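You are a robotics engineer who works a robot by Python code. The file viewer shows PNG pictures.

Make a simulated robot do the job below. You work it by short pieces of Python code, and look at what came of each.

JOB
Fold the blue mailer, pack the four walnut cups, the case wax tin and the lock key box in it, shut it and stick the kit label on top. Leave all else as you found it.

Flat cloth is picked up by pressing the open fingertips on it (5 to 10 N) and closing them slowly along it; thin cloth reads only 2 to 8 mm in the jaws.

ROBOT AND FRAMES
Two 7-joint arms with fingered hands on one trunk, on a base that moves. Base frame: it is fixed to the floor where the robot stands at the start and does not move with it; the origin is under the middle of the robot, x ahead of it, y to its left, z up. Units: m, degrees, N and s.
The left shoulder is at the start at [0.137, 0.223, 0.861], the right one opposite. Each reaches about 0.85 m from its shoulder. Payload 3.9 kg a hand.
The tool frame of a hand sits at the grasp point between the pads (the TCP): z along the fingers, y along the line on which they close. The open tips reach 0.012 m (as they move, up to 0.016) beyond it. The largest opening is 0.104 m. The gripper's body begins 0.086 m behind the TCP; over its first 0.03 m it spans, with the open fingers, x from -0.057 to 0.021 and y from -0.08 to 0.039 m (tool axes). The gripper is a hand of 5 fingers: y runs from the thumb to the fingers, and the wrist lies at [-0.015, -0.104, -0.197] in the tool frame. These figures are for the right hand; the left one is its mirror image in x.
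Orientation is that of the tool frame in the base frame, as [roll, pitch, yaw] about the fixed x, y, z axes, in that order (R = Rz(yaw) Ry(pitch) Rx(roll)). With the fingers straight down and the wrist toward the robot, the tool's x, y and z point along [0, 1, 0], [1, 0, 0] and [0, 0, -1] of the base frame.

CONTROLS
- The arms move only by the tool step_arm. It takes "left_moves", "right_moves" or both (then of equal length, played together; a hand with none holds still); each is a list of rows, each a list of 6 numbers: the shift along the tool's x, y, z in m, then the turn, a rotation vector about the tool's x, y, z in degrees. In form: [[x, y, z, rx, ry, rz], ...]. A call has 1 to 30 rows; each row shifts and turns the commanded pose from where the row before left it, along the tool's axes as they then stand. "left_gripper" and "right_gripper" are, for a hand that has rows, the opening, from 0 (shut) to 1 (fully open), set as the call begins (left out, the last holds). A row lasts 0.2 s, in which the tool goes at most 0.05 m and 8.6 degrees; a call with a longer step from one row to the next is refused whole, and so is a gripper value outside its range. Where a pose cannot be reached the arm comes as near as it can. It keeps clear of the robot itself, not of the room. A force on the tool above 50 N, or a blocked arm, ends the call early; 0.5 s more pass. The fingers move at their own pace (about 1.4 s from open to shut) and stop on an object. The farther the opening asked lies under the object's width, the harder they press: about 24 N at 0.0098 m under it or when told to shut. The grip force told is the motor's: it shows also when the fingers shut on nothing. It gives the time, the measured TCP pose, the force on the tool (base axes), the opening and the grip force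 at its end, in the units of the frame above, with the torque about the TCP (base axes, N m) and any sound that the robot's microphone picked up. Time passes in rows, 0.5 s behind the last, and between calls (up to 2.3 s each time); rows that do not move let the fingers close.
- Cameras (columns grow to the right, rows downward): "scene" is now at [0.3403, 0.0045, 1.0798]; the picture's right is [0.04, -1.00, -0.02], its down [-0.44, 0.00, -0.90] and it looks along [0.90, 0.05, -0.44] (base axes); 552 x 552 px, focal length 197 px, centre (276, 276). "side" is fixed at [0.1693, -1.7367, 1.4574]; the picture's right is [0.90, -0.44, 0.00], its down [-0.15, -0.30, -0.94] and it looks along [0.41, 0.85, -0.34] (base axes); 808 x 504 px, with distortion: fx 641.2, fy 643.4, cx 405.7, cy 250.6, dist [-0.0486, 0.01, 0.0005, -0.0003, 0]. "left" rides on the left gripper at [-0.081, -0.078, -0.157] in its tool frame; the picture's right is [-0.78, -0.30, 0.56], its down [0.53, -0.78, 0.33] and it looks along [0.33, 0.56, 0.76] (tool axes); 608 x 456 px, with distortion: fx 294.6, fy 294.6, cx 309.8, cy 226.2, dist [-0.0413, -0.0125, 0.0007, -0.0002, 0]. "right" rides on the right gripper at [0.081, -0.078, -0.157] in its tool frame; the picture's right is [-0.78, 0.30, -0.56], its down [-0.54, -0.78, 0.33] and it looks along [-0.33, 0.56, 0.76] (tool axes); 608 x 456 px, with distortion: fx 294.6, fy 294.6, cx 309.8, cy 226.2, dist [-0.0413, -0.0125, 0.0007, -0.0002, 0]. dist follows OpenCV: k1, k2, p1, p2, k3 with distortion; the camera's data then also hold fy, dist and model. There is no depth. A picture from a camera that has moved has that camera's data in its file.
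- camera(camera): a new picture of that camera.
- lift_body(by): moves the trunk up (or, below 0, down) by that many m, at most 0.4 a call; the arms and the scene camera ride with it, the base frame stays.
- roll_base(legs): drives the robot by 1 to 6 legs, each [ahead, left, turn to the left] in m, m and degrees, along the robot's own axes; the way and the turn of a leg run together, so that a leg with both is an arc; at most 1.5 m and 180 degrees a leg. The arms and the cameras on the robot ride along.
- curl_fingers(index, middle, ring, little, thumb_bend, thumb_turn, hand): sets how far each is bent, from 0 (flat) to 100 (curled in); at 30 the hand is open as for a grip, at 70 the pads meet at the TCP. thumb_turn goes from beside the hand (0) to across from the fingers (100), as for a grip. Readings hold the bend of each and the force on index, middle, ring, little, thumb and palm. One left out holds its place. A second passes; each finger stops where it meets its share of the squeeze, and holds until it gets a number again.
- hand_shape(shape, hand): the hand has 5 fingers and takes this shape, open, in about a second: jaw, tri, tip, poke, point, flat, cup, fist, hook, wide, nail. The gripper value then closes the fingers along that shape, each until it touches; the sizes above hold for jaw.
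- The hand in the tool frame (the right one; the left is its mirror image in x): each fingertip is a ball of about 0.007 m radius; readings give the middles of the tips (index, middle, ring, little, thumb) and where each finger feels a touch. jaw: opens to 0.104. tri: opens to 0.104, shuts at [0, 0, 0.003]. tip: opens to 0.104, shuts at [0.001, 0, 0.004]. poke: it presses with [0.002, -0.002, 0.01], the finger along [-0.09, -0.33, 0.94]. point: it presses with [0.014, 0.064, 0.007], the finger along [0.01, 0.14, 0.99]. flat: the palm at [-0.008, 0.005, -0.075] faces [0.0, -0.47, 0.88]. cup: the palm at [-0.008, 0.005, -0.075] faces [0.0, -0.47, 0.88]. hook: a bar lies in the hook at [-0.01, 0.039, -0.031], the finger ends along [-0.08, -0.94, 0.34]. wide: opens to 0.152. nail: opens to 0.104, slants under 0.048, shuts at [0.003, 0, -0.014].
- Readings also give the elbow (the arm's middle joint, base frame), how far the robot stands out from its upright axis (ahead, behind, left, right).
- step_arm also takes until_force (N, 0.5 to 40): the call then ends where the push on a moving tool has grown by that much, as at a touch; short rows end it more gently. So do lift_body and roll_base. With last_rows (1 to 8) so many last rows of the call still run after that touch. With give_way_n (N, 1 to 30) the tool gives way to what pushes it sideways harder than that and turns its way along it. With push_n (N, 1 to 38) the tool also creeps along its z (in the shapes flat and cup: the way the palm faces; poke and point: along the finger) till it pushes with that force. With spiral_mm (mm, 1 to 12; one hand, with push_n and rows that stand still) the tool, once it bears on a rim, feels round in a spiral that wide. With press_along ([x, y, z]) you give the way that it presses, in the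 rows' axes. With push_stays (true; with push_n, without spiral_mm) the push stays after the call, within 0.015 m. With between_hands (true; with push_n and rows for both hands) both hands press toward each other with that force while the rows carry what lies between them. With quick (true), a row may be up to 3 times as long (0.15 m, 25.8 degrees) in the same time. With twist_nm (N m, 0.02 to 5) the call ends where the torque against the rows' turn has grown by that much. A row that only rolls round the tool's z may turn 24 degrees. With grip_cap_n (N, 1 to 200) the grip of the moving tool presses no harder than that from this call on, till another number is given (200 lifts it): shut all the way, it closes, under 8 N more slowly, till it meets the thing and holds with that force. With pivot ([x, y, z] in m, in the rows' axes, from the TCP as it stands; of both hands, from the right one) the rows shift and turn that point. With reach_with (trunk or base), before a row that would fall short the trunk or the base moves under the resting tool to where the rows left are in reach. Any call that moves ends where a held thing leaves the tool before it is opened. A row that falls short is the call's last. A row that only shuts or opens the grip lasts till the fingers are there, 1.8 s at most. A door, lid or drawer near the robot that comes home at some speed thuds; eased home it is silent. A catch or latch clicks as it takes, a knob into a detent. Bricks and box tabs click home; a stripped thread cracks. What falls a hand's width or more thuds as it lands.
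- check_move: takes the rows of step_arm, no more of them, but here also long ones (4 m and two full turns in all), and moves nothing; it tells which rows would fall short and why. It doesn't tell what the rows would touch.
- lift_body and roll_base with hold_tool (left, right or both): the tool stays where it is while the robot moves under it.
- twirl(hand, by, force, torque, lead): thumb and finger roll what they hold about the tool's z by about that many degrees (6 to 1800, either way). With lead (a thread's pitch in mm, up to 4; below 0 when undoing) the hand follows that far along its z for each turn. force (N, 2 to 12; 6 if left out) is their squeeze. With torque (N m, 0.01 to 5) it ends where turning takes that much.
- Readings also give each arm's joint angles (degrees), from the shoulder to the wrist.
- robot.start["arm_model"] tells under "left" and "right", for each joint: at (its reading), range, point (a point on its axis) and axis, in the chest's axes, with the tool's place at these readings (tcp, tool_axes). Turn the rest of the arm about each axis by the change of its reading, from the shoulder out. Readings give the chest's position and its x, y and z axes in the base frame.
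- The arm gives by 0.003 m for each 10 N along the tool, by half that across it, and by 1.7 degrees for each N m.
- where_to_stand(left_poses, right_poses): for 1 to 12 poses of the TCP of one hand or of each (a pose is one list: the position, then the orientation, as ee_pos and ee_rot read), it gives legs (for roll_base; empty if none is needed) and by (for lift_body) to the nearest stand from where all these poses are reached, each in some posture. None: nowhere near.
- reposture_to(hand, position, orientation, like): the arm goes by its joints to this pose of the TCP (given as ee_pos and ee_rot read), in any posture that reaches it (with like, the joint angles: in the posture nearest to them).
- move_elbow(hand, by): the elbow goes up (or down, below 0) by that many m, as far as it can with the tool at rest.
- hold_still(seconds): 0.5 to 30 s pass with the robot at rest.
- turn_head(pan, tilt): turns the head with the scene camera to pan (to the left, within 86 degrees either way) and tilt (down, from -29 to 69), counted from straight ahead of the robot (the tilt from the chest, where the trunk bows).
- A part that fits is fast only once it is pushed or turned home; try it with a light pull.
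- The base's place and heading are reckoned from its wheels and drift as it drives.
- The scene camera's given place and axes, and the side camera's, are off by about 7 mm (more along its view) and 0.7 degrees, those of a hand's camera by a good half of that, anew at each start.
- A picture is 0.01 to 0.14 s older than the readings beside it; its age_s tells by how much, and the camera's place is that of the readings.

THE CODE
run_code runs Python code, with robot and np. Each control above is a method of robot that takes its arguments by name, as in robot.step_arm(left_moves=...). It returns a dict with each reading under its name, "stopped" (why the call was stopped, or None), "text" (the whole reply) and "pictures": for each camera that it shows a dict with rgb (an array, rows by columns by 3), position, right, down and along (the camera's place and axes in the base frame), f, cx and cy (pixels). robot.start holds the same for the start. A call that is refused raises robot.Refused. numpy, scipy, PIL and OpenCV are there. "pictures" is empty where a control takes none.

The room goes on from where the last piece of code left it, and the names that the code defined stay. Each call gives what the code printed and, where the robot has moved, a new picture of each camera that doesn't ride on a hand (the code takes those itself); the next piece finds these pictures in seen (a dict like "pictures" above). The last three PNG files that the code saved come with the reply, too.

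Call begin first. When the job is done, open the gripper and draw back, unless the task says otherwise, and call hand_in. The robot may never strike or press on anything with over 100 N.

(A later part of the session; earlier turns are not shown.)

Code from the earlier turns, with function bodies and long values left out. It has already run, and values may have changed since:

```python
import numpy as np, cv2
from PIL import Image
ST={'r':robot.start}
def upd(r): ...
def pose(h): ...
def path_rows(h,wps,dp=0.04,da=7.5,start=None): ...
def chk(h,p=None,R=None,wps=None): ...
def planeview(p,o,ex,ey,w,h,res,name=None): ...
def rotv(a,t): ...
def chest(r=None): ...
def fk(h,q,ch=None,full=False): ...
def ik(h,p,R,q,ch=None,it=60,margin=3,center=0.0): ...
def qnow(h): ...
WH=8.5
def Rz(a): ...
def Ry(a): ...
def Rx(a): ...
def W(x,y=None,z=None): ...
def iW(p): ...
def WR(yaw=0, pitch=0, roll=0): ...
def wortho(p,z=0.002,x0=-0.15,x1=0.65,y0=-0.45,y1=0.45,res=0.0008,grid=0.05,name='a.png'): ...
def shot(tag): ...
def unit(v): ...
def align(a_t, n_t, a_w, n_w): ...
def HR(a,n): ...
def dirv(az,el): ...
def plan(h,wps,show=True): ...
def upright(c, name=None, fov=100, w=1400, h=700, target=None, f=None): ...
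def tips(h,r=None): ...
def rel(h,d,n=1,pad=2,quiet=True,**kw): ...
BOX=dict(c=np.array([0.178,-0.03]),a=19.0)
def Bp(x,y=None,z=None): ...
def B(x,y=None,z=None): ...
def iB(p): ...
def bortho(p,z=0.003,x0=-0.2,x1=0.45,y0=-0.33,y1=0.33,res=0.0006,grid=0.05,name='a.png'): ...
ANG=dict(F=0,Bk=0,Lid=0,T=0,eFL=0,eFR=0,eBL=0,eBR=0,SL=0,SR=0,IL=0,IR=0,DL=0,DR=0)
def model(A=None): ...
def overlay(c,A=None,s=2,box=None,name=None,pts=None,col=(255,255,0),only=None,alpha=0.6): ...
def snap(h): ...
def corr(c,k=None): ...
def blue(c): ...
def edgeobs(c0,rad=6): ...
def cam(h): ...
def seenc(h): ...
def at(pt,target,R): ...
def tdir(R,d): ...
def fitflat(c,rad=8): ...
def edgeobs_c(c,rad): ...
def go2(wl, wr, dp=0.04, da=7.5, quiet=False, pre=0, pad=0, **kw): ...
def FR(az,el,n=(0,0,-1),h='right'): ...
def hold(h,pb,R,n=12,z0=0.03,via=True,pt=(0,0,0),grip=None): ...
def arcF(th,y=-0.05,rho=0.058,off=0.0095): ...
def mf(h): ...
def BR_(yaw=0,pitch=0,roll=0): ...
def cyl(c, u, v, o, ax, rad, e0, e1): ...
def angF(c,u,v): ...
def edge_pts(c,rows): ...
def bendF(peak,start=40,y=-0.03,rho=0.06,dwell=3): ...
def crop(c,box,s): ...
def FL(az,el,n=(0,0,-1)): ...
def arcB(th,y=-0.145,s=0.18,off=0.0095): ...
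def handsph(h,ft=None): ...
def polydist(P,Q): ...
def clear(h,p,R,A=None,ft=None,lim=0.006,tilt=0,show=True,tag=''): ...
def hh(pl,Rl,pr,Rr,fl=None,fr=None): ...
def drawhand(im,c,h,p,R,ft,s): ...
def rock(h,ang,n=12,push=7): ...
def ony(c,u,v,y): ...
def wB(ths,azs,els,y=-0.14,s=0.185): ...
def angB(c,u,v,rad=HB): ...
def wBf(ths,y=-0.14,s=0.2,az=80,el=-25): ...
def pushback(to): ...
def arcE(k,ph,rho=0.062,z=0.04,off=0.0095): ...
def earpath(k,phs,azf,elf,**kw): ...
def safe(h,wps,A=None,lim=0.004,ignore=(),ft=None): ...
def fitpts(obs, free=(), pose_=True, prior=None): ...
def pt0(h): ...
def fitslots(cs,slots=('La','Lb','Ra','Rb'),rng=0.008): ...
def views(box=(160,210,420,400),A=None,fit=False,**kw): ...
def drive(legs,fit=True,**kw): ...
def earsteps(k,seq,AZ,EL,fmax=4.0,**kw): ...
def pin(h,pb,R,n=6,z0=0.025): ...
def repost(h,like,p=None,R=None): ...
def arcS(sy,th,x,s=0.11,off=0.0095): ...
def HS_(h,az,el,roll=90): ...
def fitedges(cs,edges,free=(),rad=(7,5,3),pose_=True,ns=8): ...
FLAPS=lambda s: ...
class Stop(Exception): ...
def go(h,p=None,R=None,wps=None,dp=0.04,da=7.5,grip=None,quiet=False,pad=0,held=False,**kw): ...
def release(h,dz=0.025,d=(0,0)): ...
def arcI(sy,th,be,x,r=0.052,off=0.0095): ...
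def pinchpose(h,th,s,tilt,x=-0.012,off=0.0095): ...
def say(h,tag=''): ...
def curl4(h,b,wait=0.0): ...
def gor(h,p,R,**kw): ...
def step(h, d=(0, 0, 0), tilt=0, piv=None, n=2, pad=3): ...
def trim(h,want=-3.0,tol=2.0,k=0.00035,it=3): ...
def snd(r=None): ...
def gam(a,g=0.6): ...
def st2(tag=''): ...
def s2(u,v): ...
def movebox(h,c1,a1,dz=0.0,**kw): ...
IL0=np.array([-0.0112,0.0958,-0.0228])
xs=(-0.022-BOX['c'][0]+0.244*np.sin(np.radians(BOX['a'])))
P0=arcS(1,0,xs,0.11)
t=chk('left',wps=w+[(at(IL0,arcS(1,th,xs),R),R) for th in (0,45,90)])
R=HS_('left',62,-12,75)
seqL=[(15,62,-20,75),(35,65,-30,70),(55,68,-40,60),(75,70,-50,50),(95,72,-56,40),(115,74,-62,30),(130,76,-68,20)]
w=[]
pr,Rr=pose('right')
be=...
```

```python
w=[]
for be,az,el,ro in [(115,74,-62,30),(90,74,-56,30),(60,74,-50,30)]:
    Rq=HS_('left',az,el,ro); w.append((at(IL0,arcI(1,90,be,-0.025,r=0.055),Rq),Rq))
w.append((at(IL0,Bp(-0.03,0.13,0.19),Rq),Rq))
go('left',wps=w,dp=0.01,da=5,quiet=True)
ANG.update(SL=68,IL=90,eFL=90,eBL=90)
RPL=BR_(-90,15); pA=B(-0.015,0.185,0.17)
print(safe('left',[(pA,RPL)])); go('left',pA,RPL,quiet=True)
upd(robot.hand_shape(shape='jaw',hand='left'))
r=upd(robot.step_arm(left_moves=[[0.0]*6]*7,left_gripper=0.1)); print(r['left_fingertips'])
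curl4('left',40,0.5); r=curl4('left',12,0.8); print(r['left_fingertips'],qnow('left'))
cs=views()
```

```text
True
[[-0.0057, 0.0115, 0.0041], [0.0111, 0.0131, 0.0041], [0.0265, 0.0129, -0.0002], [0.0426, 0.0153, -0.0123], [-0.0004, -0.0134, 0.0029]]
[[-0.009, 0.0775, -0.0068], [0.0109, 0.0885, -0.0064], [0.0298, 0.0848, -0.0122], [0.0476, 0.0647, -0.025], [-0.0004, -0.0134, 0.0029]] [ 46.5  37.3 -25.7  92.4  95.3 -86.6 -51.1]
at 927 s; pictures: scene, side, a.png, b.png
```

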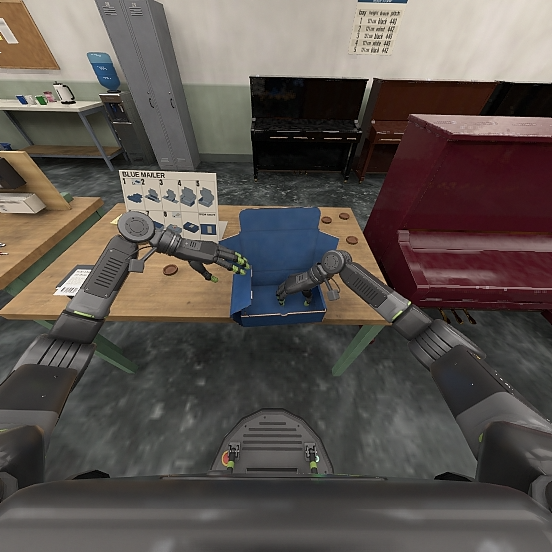

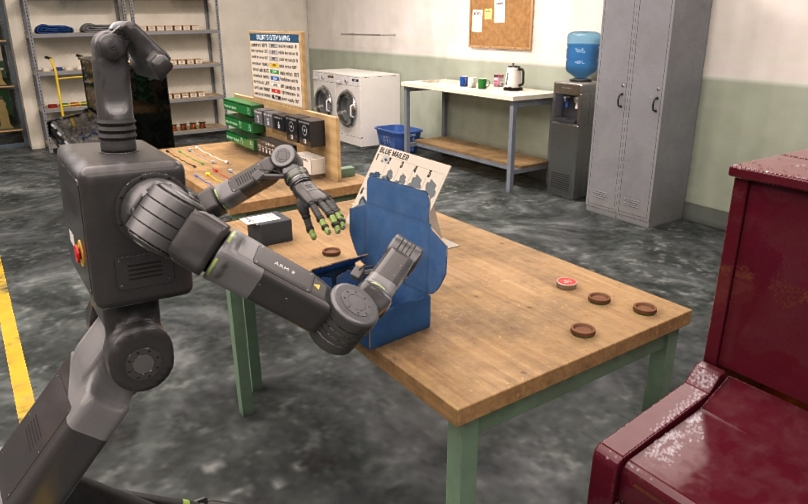

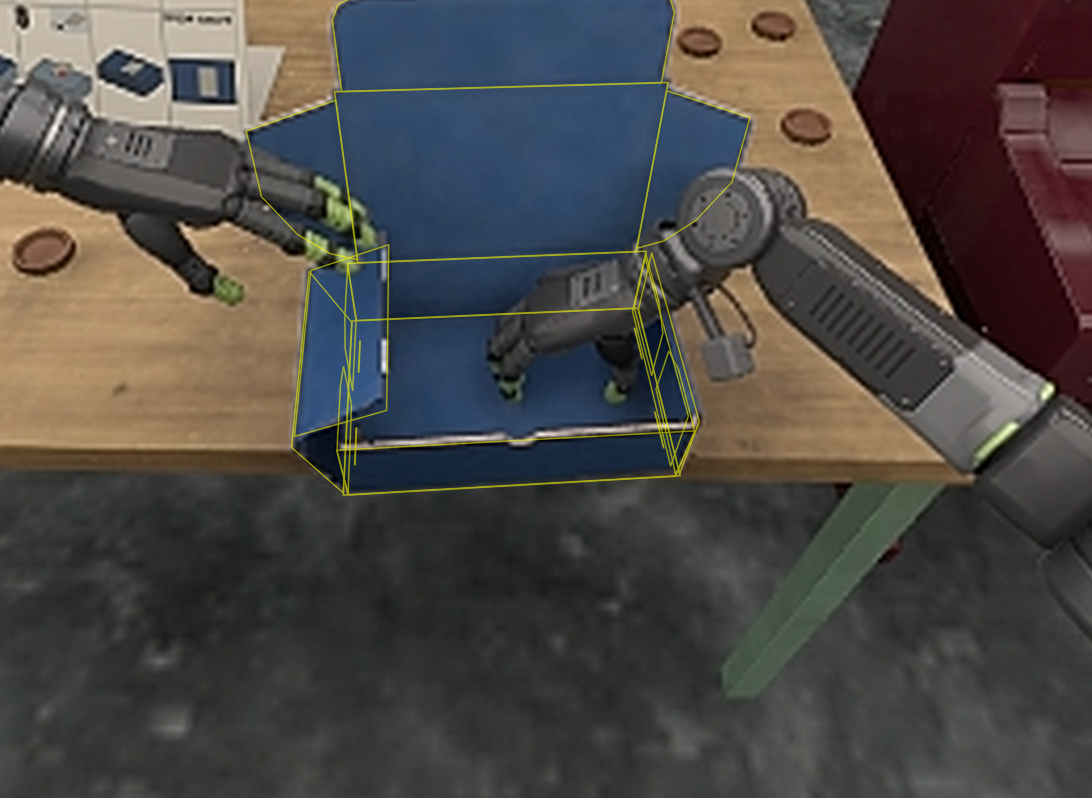

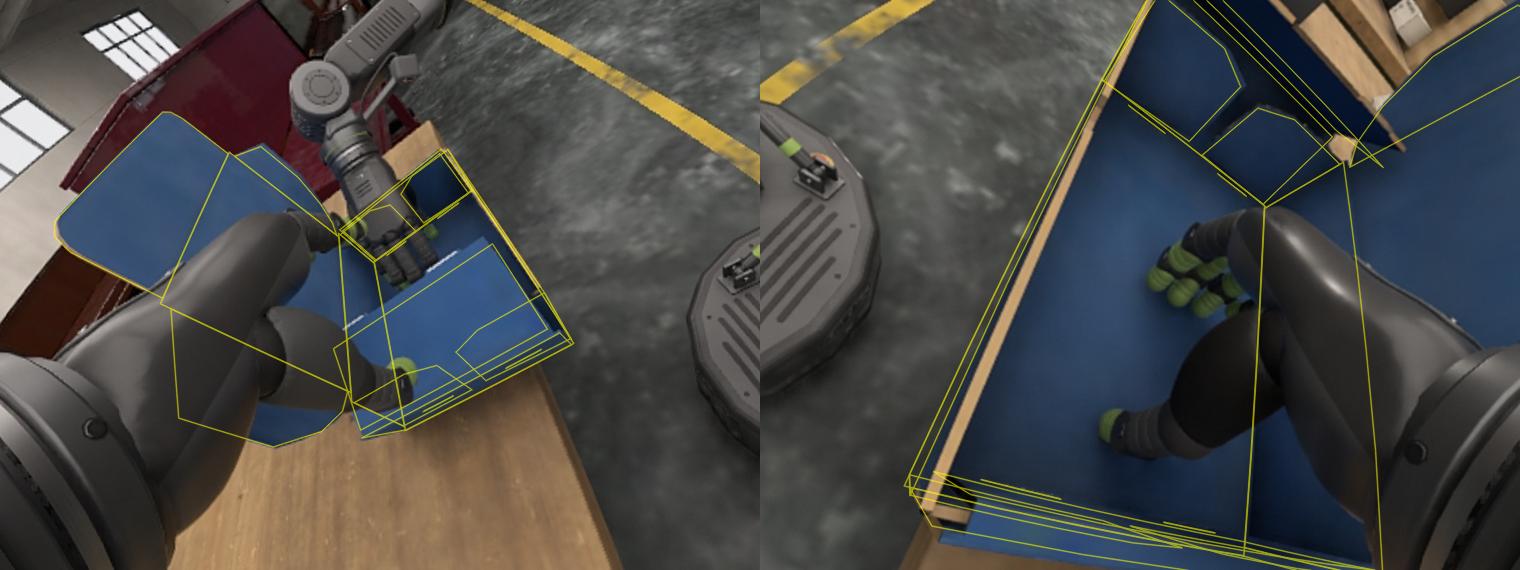

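```python
ANG.update(SL=68,IL=82)
TH=np.array([0,-0.0134,0.003])
st=[(57,0.062,36),(68,0.062,34),(76,0.062,29),(84,0.062,24),(89,0.062,21)]
p0,R0=pinchpose('left',*st[0]); w=[(p0+Rz(WH)@[0,0.012,0.055],R0),(p0,R0)]
print(safe('left',w)); t=chk('left',wps=w+[pinchpose('left',*s) for s in st[1:]]+[pinchpose('left',90,0.06,0),pinchpose('left',90,0.022,0)])
pr,Rr=pose('right'); print(hh(*pinchpose('left',90,0.06,20),pr,Rr))
if 'every row' in t:
    go('left',wps=w,dp=0.015,quiet=True); say('left','start')
    for s in st[1:]:
        gor('left',*pinchpose('left',*s,off=0.008),dp=0.005,da=4,quiet=True,pad=3); say('left',s)
        if np.linalg.norm(mf('left'))>6: break
    for b in (28,42): curl4('left',b); say('left',b)
    print(ST['r']['left_fingertips'])
cs=views(A={'SL':88,'IL':100})
```

```text
CLOSE [(1, 0.8, ['IL-middletip 2', 'IL-indextip 2']), (1, 1.0, ['IL-middletip -8', 'IL-indextip -9', 'IL-ringtip -3'])] 2
False
every row is in reach
left fingertips at the last pose, as now bent (base frame): [[0.655, -0.376, 0.813], [0.677, -0.382, 0.812], [0.694, -0.373, 0.818], [0.708, -0.351, 0.831], [0.643, -0.285, 0.803]]
(45, 'middletip', 'palm')
start [0.23 0.88 0.6 ] [0.0, 0.6, 0.0, 0.1, 0.0, 0.0] thumb [-0.0134  0.1755  0.0479] mid [-0.0017  0.0971  0.1155] [11.0, 12.0, 12.0, 12.0] other [-0.75 -0.29 22.4 ] []
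(68, 0.062, 34) [-0.02  0.34  0.27] [0.0, 0.0, 0.0, 0.0, 0.1, 0.1] thumb [-0.0121  0.1644  0.0565] mid [-0.0009  0.0839  0.1209] [11.0, 12.0, 12.0, 12.0] other [-1.38 -0.37 21.48] []
(76, 0.062, 29) [ 0.14  0.51 -0.32] [0.0, 0.0, 0.1, 0.0, 0.5, 0.0] thumb [-0.0128  0.1564  0.0593] mid [-0.0013  0.0709  0.1169] [11.0, 12.0, 12.0, 12.0] other [-1.61 -0.2  21.68] []
(84, 0.062, 24) [ 0.23  0.65 -0.47] [0.0, 0.0, 0.0, 0.0, 0.6, 0.1] thumb [-0.0113  0.1495  0.0612] mid [-0.0001  0.0588  0.111 ] [11.0, 12.0, 12.0, 12.0] other [-1.51 -0.31 21.93] []
(89, 0.062, 21) [ 0.3   1.06 -0.44] [0.0, 0.0, 0.1, 0.0, 1.1, 0.0] thumb [-0.0138  0.1434  0.0629] mid [-0.0023  0.0509  0.1093] [11.0, 12.0, 12.0, 12.0] other [-1.53 -0.53 21.96] []
28 [0.12 0.66 0.05] [0.3, 0.1, 0.0, 0.0, 0.7, 0.1] thumb [-0.014   0.1434  0.0629] mid [-0.0034  0.0739  0.0919] [30.0, 29.0, 28.0, 29.0] other [-1.62  0.01 21.89] []
42 [0.01 0.4  0.6 ] [0.0, 1.1, 0.0, 0.0, 1.1, 0.0] thumb [-0.0139  0.1432  0.0634] mid [-0.0031  0.0979  0.0817] [31.0, 49.0, 41.0, 42.0] other [-1.45 -0.33 21.56] []
[[-0.0056, 0.0567, 0.0024], [0.0105, 0.0351, 0.0034], [0.0273, 0.0447, 0.0005], [0.0432, 0.0457, -0.0132], [-0.0002, -0.0138, 0.0037]]
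at 936 s; pictures: scene, side, a.png, b.png
```

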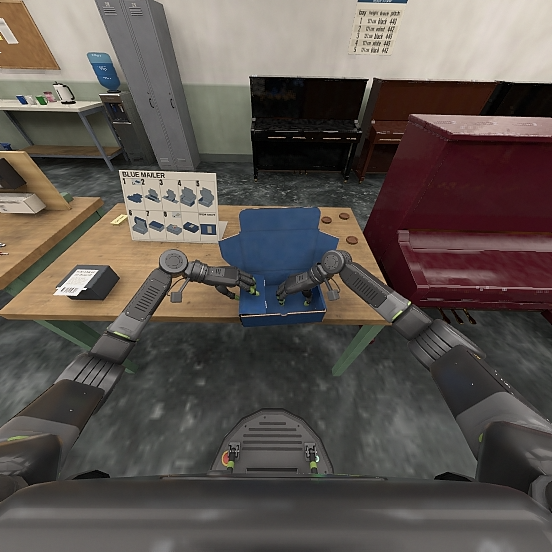

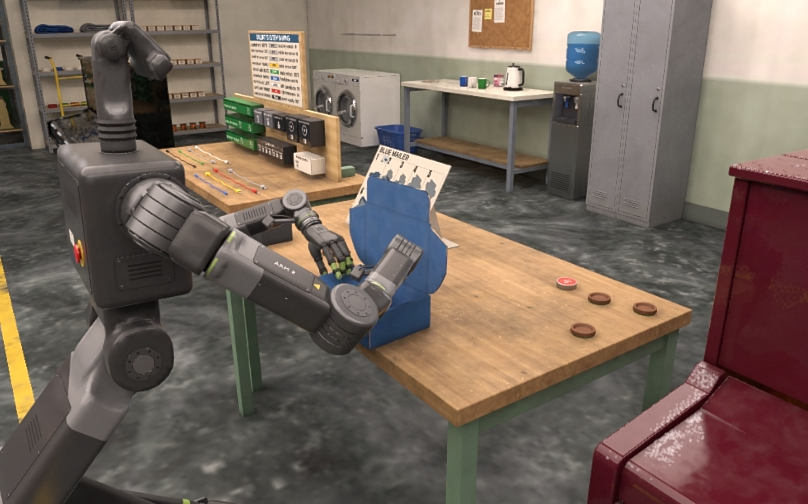

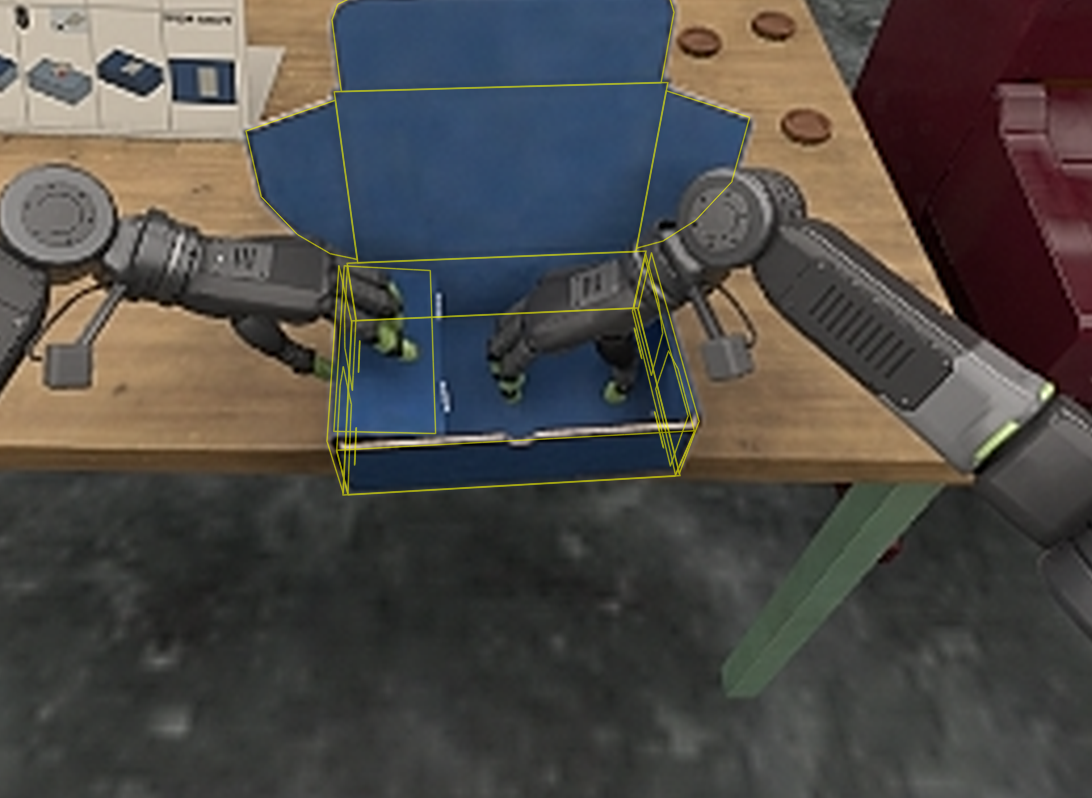

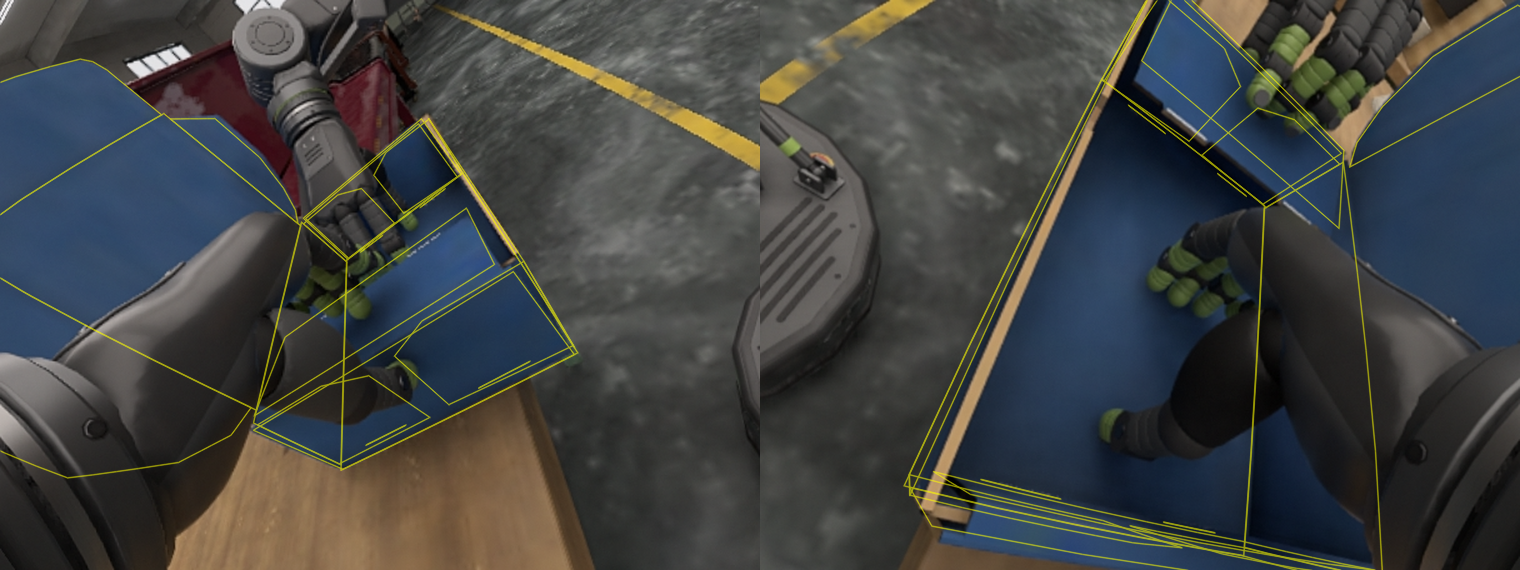

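```python
def st2(h,tag=''): 
    say(h,tag); print('    ',ST['r'][h+'_fingertips'][4],iB(pose(h)[0]).round(4),snd())
curl4('left',43,0.5); st2('left',43)
trim('left',want=-2.5,tol=1.0,k=0.001,it=4); st2('left','trim')
for k in range(4):
    r=step('left',(0,0,-0.003),-5.25,n=3); trim('left',want=-2.5,tol=1.5,k=0.0007); st2('left',k)
    if np.linalg.norm(mf('left'))>10: break
print(ST['r']['left_ee_rot'])
cs=views(A={'SL':90,'IL':135})
```

```text
43 [0.12 0.44 0.67] [0.3, 0.3, 0.1, 0.0, 0.2, 0.1] thumb [-0.0135  0.1436  0.0618] mid [-0.0015  0.0888  0.0838] [39.0, 41.0, 43.0, 43.0] other [-1.56 -0.62 21.79] []
     [-0.0003, -0.0139, 0.0035] [-0.0131  0.1319  0.0702] []
trim [-0.63  2.59  0.81] [0.1, 0.5, 0.2, 0.0, 2.2, 0.0] thumb [-0.0128  0.1416  0.0617] mid [0.0006 0.0876 0.0838] [43.0, 44.0, 43.0, 43.0] other [-1.33 -0.64 21.73] []
     [0.0006, -0.0164, 0.004] [-0.0134  0.1278  0.0714] []
0 [-0.44  2.85  2.75] [0.2, 1.3, 0.0, 0.0, 3.0, 0.1] thumb [-0.0139  0.1392  0.0582] mid [-0.0001  0.084   0.0752] [43.0, 44.0, 43.0, 43.0] other [-1.14 -0.33 21.71] []
     [0.0004, -0.0164, 0.0041] [-0.0143  0.1246  0.0667] []
1 [-0.09  2.01  2.86] [0.1, 1.5, 0.0, 0.0, 2.7, 0.1] thumb [-0.0123  0.1397  0.0563] mid [0.0031 0.0832 0.0682] [43.0, 44.0, 43.0, 43.0] other [-1.18 -0.29 21.72] []
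     [0.0004, -0.0164, 0.0041] [-0.0126  0.1243  0.0634] []
2 [-0.9   2.48  3.55] [0.2, 1.8, 0.0, 0.0, 2.7, 0.0] thumb [-0.012   0.1392  0.0546] mid [0.0033 0.0819 0.0615] [43.0, 44.0, 43.0, 43.0] other [-1.06 -0.26 21.14] []
     [0.0004, -0.0164, 0.0041] [-0.0124  0.1232  0.0603] []
3 [-0.02  1.99  3.32] [0.4, 2.3, 0.1, 0.0, 2.4, 0.0] thumb [-0.0121  0.14    0.0509] mid [0.0031 0.0823 0.0523] [43.0, 44.0, 43.0, 43.0] other [-1.42 -0.14 21.42] []
     [0.0004, -0.0164, 0.0041] [-0.0125  0.1236  0.0551] []
[179.8, 0.0, 13.1]
at 949 s; pictures: scene, side, a.png, b.png
```

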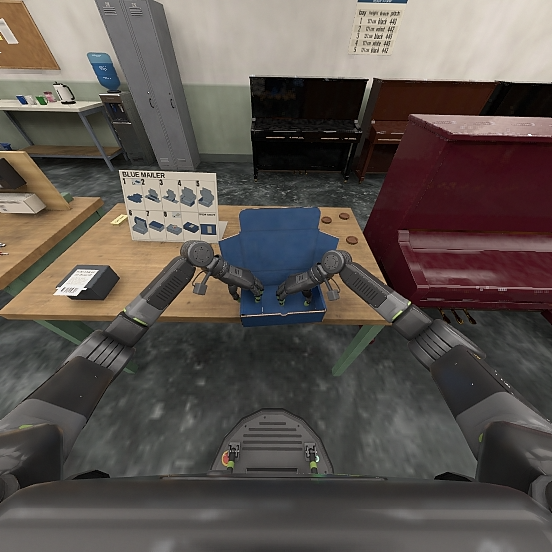

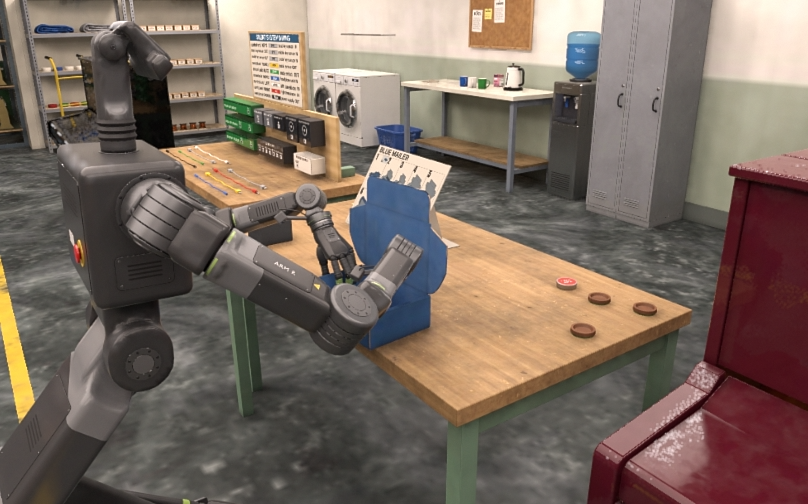

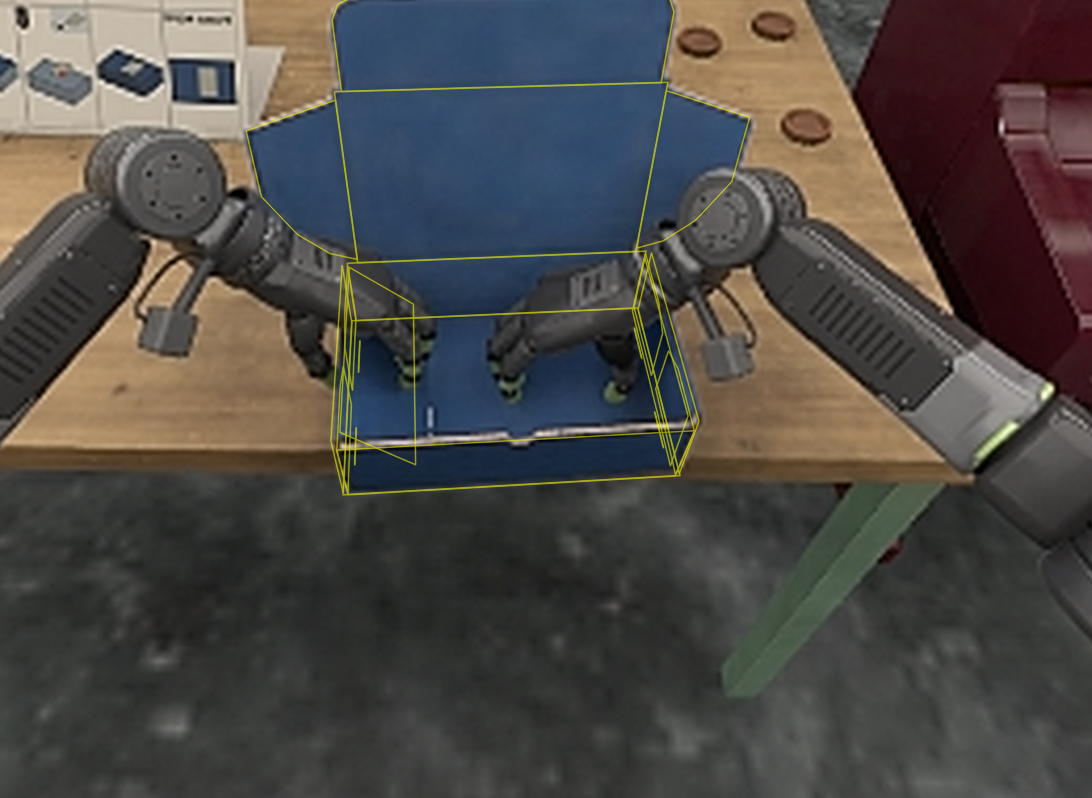

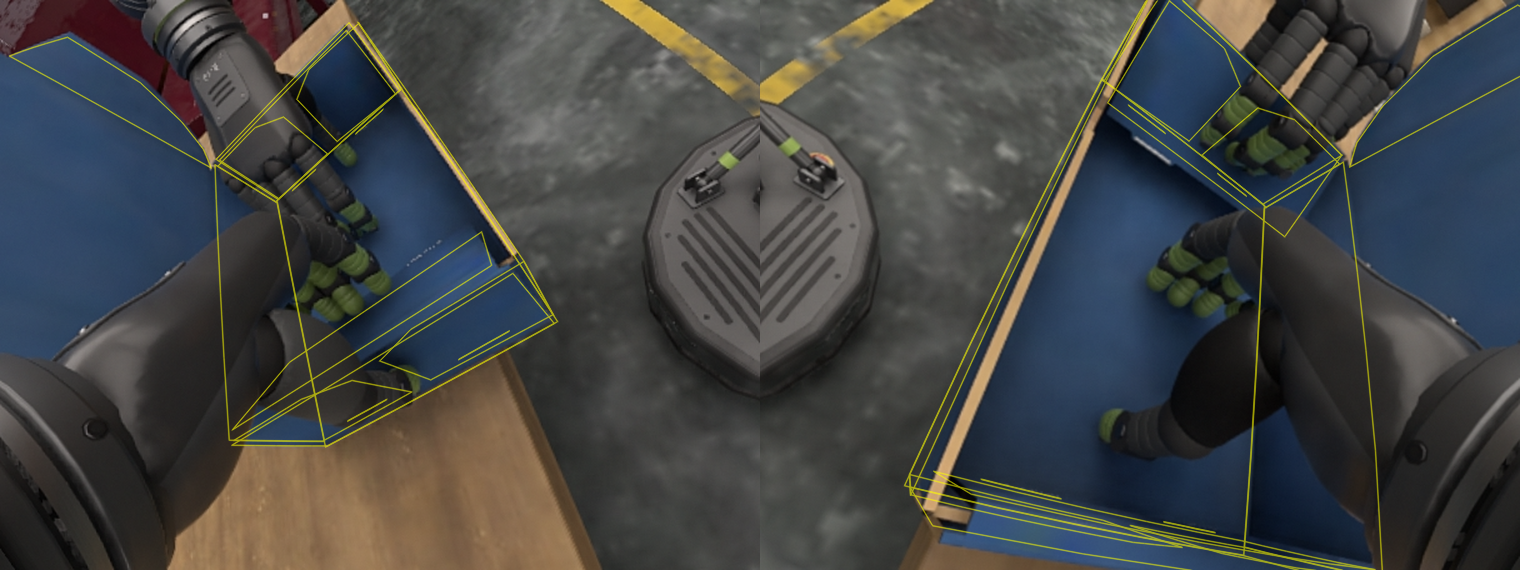

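```python
for b,n in ((51,2),(56,2),(58,2)):
    curl4('left',b); trim('left',want=-1.5,tol=1.5,k=0.0007); st2('left',b)
    for k in range(n):
        step('left',(0,0,-0.005),0,n=2); trim('left',want=-1.0,tol=1.5,k=0.0007,it=2); st2('left',k)
    if np.linalg.norm(mf('left'))>14: break
cs=views(A={'SL':90,'IL':160})
```

```text
51 [0.1  0.11 2.78] [3.4, 0.4, 0.1, 0.0, 3.2, 0.0] thumb [-0.0137  0.1393  0.0504] mid [-0.0056  0.0925  0.051 ] [56.0, 52.0, 51.0, 42.0] other [-1.38  0.5  21.41] []
     [-0.0006, -0.0179, 0.0047] [-0.0131  0.1215  0.0551] []
0 [ 0.08 -0.4   3.46] [3.7, 0.0, 0.0, 0.0, 2.6, 0.1] thumb [-0.0123  0.1376  0.0453] mid [-0.0048  0.0932  0.0445] [58.0, 53.0, 51.0, 42.0] other [-0.82 -0.19 20.97] []
     [0.0002, -0.016, 0.0042] [-0.0124  0.1216  0.0496] []
1 [0.22 0.13 4.84] [3.2, 0.1, 0.0, 0.0, 2.5, 0.0] thumb [-0.0118  0.1385  0.0402] mid [-0.0043  0.0941  0.0394] [60.0, 53.0, 51.0, 42.0] other [-0.61 -0.87 22.2 ] []
     [0.0002, -0.016, 0.0042] [-0.0119  0.1225  0.0445] []
56 [-0.53  1.54  2.1 ] [0.6, 1.0, 0.1, 0.0, 2.7, 0.0] thumb [-0.0127  0.1408  0.0383] mid [-0.0036  0.0921  0.0384] [56.0, 53.0, 56.0, 46.0] other [-0.62 -0.61 22.17] []
     [0.0, -0.0202, 0.0052] [-0.0127  0.1206  0.0435] []
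0 [-0.44  0.79  2.79] [0.1, 2.1, 0.0, 0.1, 2.6, 0.1] thumb [-0.0127  0.1398  0.0338] mid [-0.0015  0.0963  0.035 ] [55.0, 58.0, 56.0, 53.0] other [-0.95 -0.4  22.48] []
     [0.0, -0.0202, 0.0052] [-0.0127  0.1196  0.0391] []
1 [0.53 1.15 3.13] [0.0, 1.9, 0.0, 0.0, 2.4, 0.1] thumb [-0.014   0.1388  0.0297] mid [-0.003   0.0973  0.0317] [55.0, 59.0, 56.0, 53.0] other [-1.01 -0.66 22.42] []
     [0.0, -0.0202, 0.0052] [-0.014   0.1186  0.035 ] []
58 [-0.53  0.96  1.95] [0.1, 1.4, 0.0, 0.0, 2.0, 0.1] thumb [-0.0133  0.1401  0.0281] mid [-0.0018  0.0933  0.0288] [56.0, 58.0, 57.0, 57.0] other [-0.97 -0.42 22.59] []
     [-0.0002, -0.023, 0.0053] [-0.0131  0.1171  0.0334] []
0 [0.45 1.17 2.5 ] [0.0, 1.4, 0.0, 0.0, 2.0, 0.0] thumb [-0.0137  0.1399  0.0246] mid [-0.0019  0.0951  0.026 ] [56.0, 58.0, 57.0, 57.0] other [-0.81 -0.43 22.34] []
     [-0.0002, -0.023, 0.0053] [-0.0134  0.1169  0.0299] []
1 [0.19 0.79 2.08] [0.0, 1.4, 0.0, 0.1, 2.0, 0.0] thumb [-0.0114  0.1403  0.0195] mid [-0.0012  0.0955  0.0206] [56.0, 58.0, 57.0, 57.0] other [-0.76 -0.76 22.36] []
     [0.0014, -0.023, 0.005] [-0.0127  0.1173  0.0245] []
at 963 s; pictures: scene, side, a.png, b.png
```

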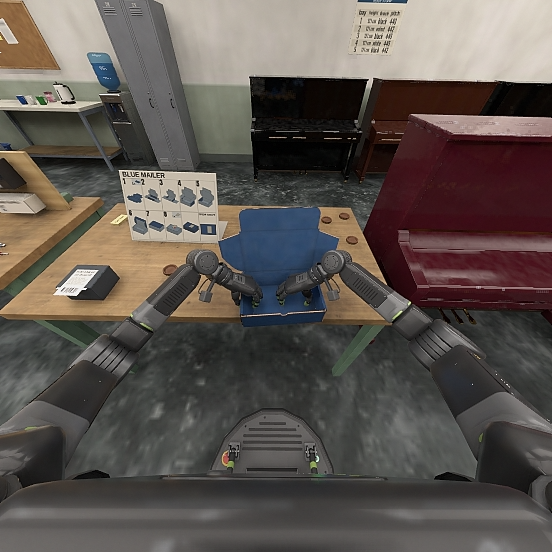

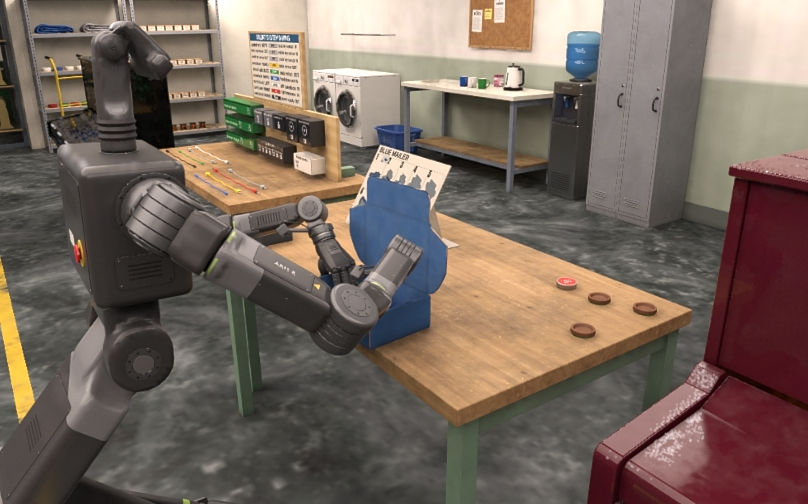

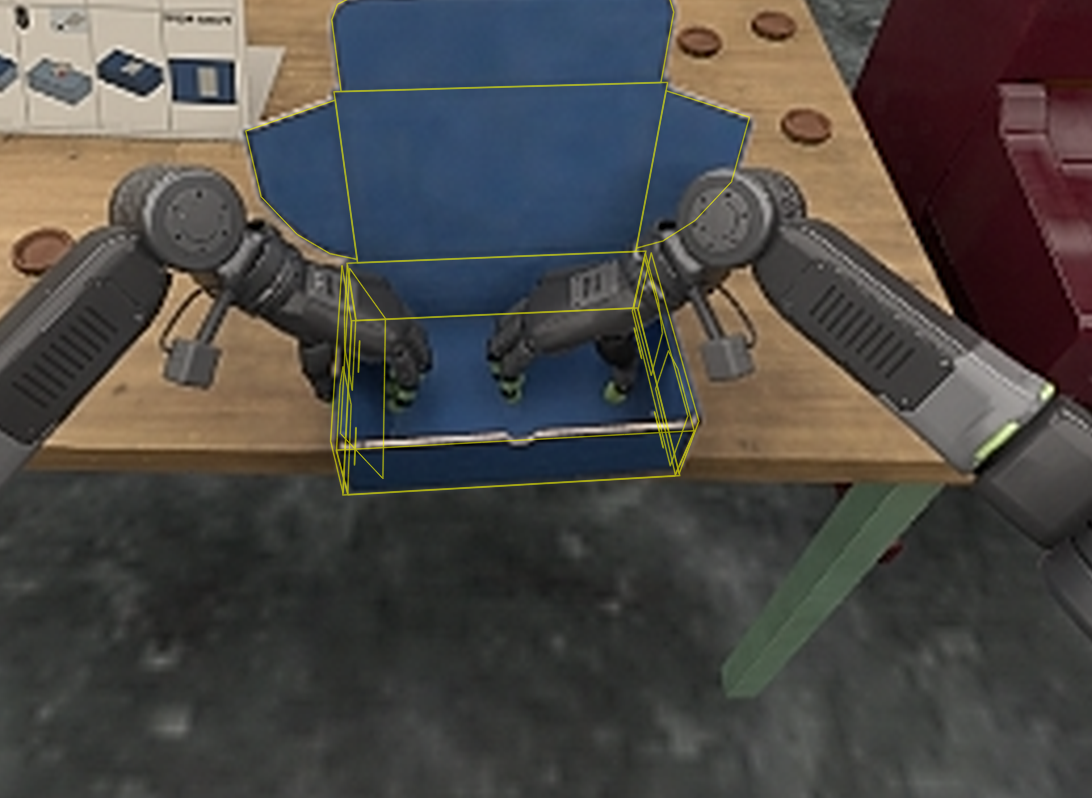

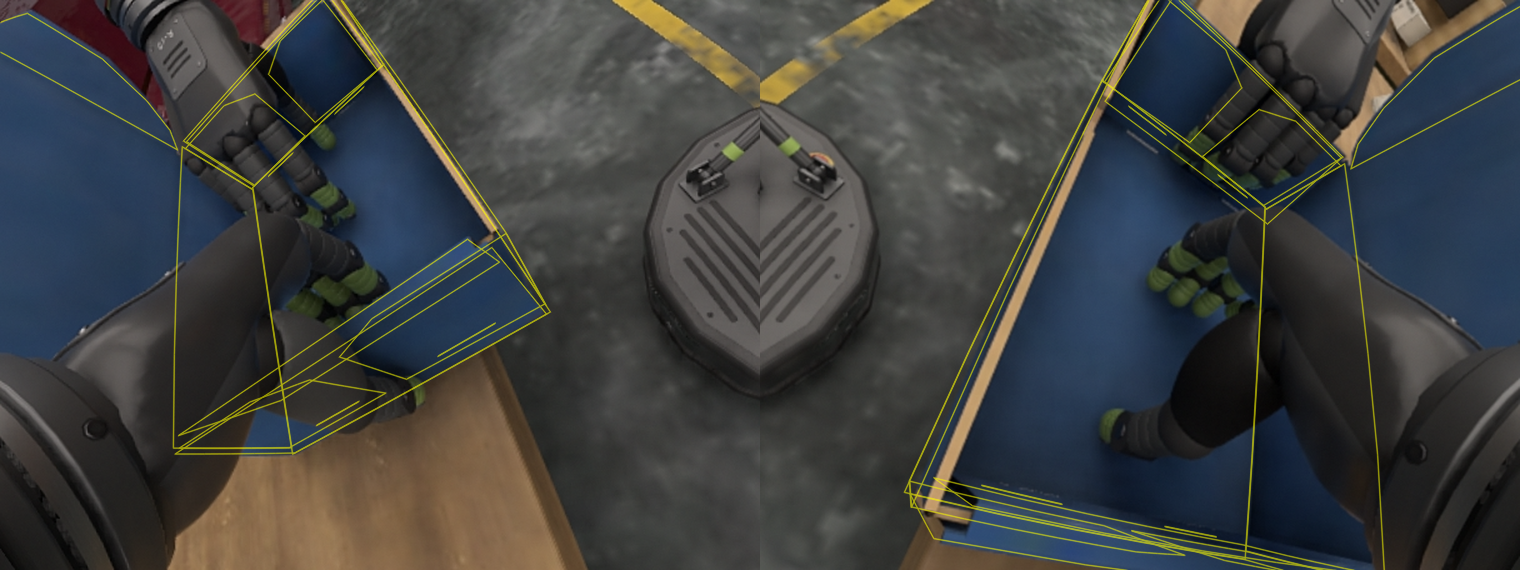

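```python
print(ST['r']['left_grip_width'])
for g,dy in ((0.24,0.003),(0.18,0.003),(0.10,0.002),(0.0,0.003)):
    p,R=pose('left'); d=R.T@(Rz(WH+BOX['a'])@[0,dy,0.0004])
    r=upd(robot.step_arm(left_moves=[[float(x) for x in d]+[0,0,0]]+[[0.0]*6]*5,left_gripper=g,grip_cap_n=200)); st2('left',g); print('    w',r['left_grip_width'],r['left_finger_force'])
r=upd(robot.hold_still(seconds=1.5)); st2('left','wait'); print(r['left_grip_width'],r['left_finger_force'])
cs=views(A={'SL':90,'IL':180})
```

```text
0.0329
0.24 [-0.02 -1.13  0.49] [0.7, 0.1, 0.9, 0.1, 0.0, 0.1] thumb [-0.0116  0.1438  0.0179] mid [-0.0017  0.0966  0.0187] [57.0, 58.0, 60.0, 61.0] other [-1.36 -0.07 22.53] []
     [0.0012, -0.0245, 0.0052] [-0.0128  0.1193  0.0231] []
    w 0.0214 0.0
0.18 [ 0.26 -3.08  0.08] [6.8, 3.6, 2.2, 0.0, 10.4, 0.1] thumb [-0.0136  0.1376  0.0199] mid [-0.0029  0.1008  0.0185] [60.0, 60.0, 61.0, 64.0] other [-1.21 -0.15 22.84] []
     [0.0002, -0.0163, 0.0029] [-0.0138  0.1213  0.0229] []
    w 0.0236 11.2
0.1 [-0.07  1.04  0.01] [6.8, 2.6, 2.2, 0.0, 13.6, 0.0] thumb [-0.0141  0.1377  0.0212] mid [-0.0021  0.1076  0.0198] [64.0, 63.0, 64.0, 64.0] other [-1.55 -0.77 22.87] []
     [-0.0008, -0.0125, 0.0019] [-0.0133  0.1252  0.0231] []
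    w 0.0174 18.1
0.0 [ 0.23  2.94 -2.67] [10.4, 3.2, 0.3, 0.7, 19.0, 0.1] thumb [-0.0137  0.1381  0.0206] mid [-0.0024  0.1186  0.0213] [69.0, 68.0, 67.0, 68.0] other [-1.65 -1.48 23.36] []
     [-0.0001, -0.0084, 0.0024] [-0.0135  0.1297  0.023 ] []
    w 0.0091 23.9
wait [ 0.17  3.89 -2.29] [9.2, 4.2, 1.0, 0.9, 18.6, 0.0] thumb [-0.0133  0.1373  0.0197] mid [-0.0036  0.1183  0.0204] [69.0, 68.0, 68.0, 69.0] other [-2.15 -1.64 23.19] []
     [0.0002, -0.0079, 0.0034] [-0.0135  0.1294  0.0231] []
0.0075 23.4
at 972 s; pictures: scene, side, a.png, b.png
```

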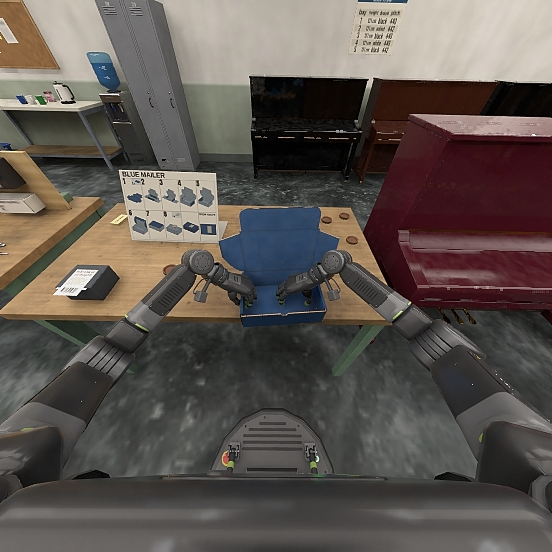

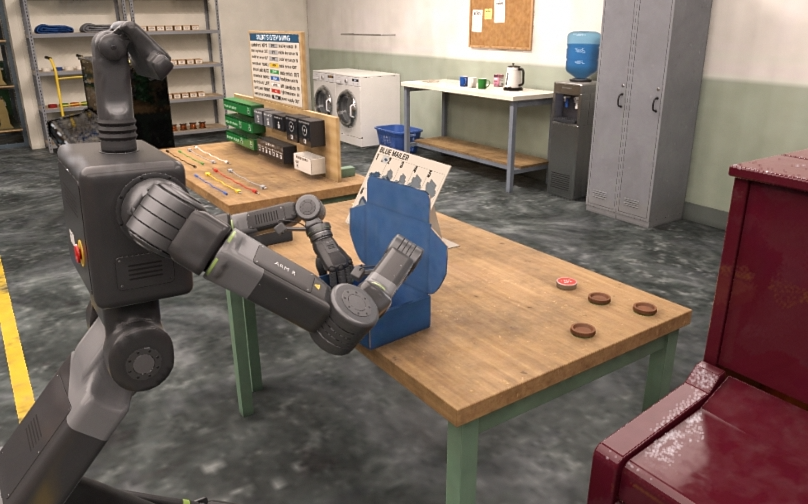

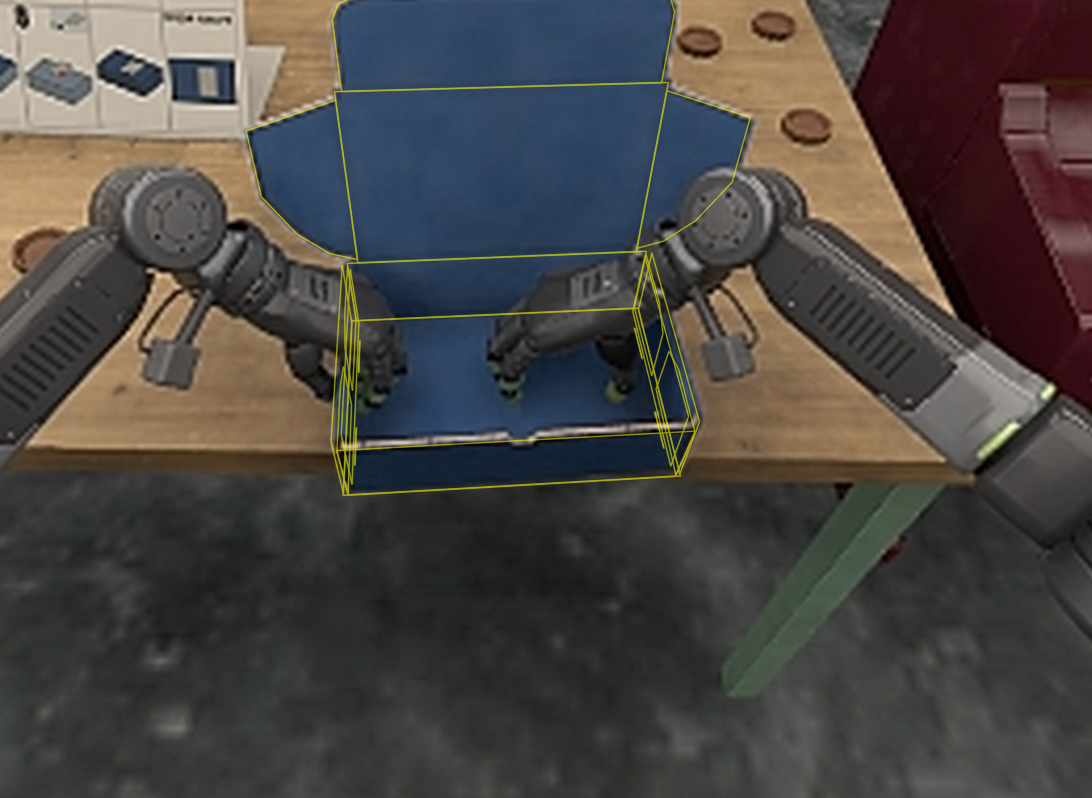

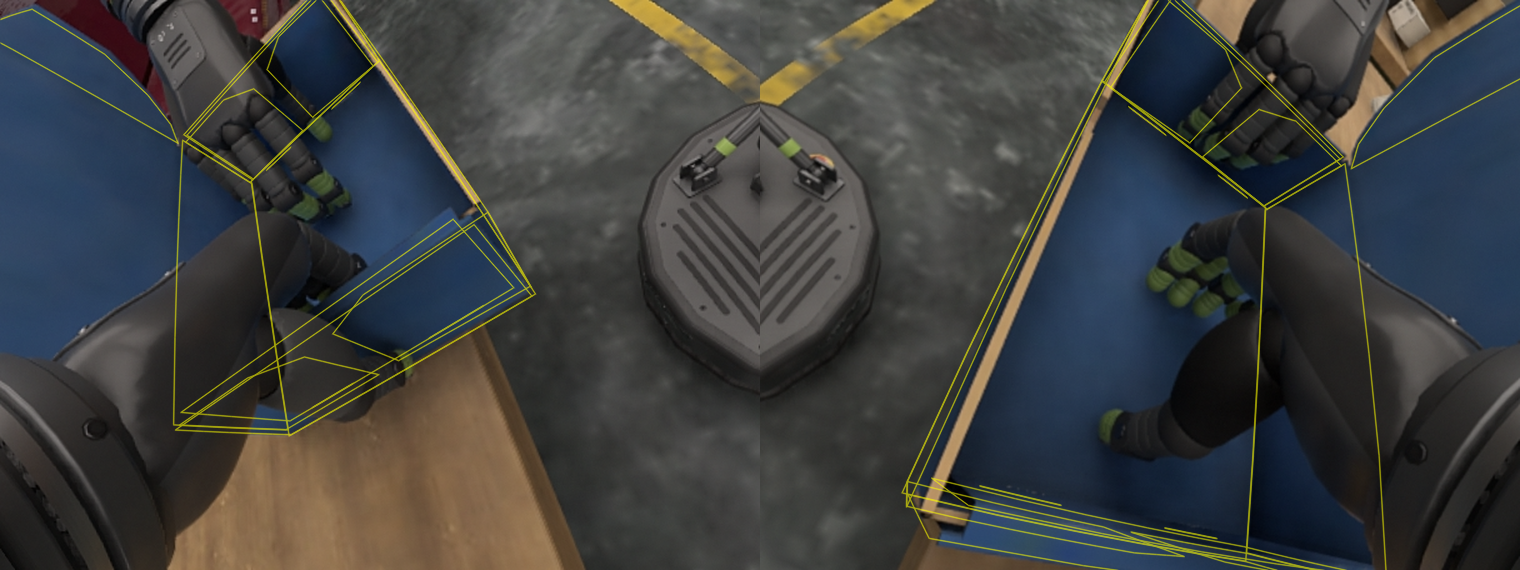

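```python
print(ST['r']['text'][-400:])
a=gam(crop(cs[2],(270,0,500,200),4),0.5); 
for k in range(4):
    step('left',(0,0.0005 if k<2 else 0,-0.001),0,n=1,pad=3); st2('left',k); print('    w',ST['r']['left_grip_width'])
    if mf('left')[2]>10: break
cs=[cam('scene'),cam('left'),cam('right')]
b=gam(crop(cs[2],(270,0,500,200),4),0.5)
Image.fromarray(np.hstack([a,b])).save('b.png')
Image.fromarray(gam(crop(cs[2],(100,340,540,456),4),0.5)).save('a.png')
```

```text
05]]
right_joint angles: [52.2, 26.3, -54.5, 77.8, 81.6, -70.4, -53.8]
right_elbow: [0.4994, -0.785, 0.9759]
trunk travel left (down, up): [-0.28, 0.111]
robot x, y, heading: [0.1871, -0.4758, 8.7]
stands out: [0.559, 0.379, 0.443, 0.433]
chest position: [0.1732, -0.4773, 1.1656]
chest axes: [[0.9878, 0.1491, -0.0456], [-0.1493, 0.9888, -0.001], [0.0449, 0.0078, 0.999]]
head pan, tilt: [0.0, 45.1]
0 [ 0.56  3.35 -1.76] [9.1, 4.5, 1.3, 0.7, 18.7, 0.0] thumb [-0.0131  0.1373  0.0193] mid [-0.0034  0.1183  0.02  ] [69.0, 69.0, 68.0, 69.0] other [-2.52 -1.14 23.  ] []
     [0.0002, -0.0079, 0.0034] [-0.0133  0.1294  0.0227] []
    w 0.0075
1 [0.85 2.16 0.11] [9.4, 4.9, 1.8, 0.9, 19.1, 0.1] thumb [-0.0121  0.1367  0.0206] mid [-0.0024  0.1177  0.0214] [69.0, 69.0, 68.0, 69.0] other [-1.8  -0.61 22.88] []
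     [0.0002, -0.0079, 0.0034] [-0.0123  0.1288  0.024 ] []
    w 0.0074
2 [1.49 2.17 0.04] [8.5, 5.4, 1.8, 0.9, 18.6, 0.0] thumb [-0.0126  0.1367  0.0204] mid [-0.0019  0.1171  0.022 ] [68.0, 69.0, 68.0, 70.0] other [-2.09 -1.11 22.85] []
     [0.0002, -0.0079, 0.0034] [-0.0128  0.1288  0.0238] []
    w 0.0076
3 [1.28 2.43 0.09] [8.7, 5.4, 1.7, 0.8, 19.0, 0.0] thumb [-0.0141  0.1379  0.0202] mid [-0.0034  0.1183  0.0218] [68.0, 69.0, 69.0, 70.0] other [-1.46 -0.84 22.48] []
     [0.0002, -0.0079, 0.0034] [-0.0143  0.13    0.0236] []
    w 0.0076
at 975 s; pictures: scene, side, b.png, a.png
```

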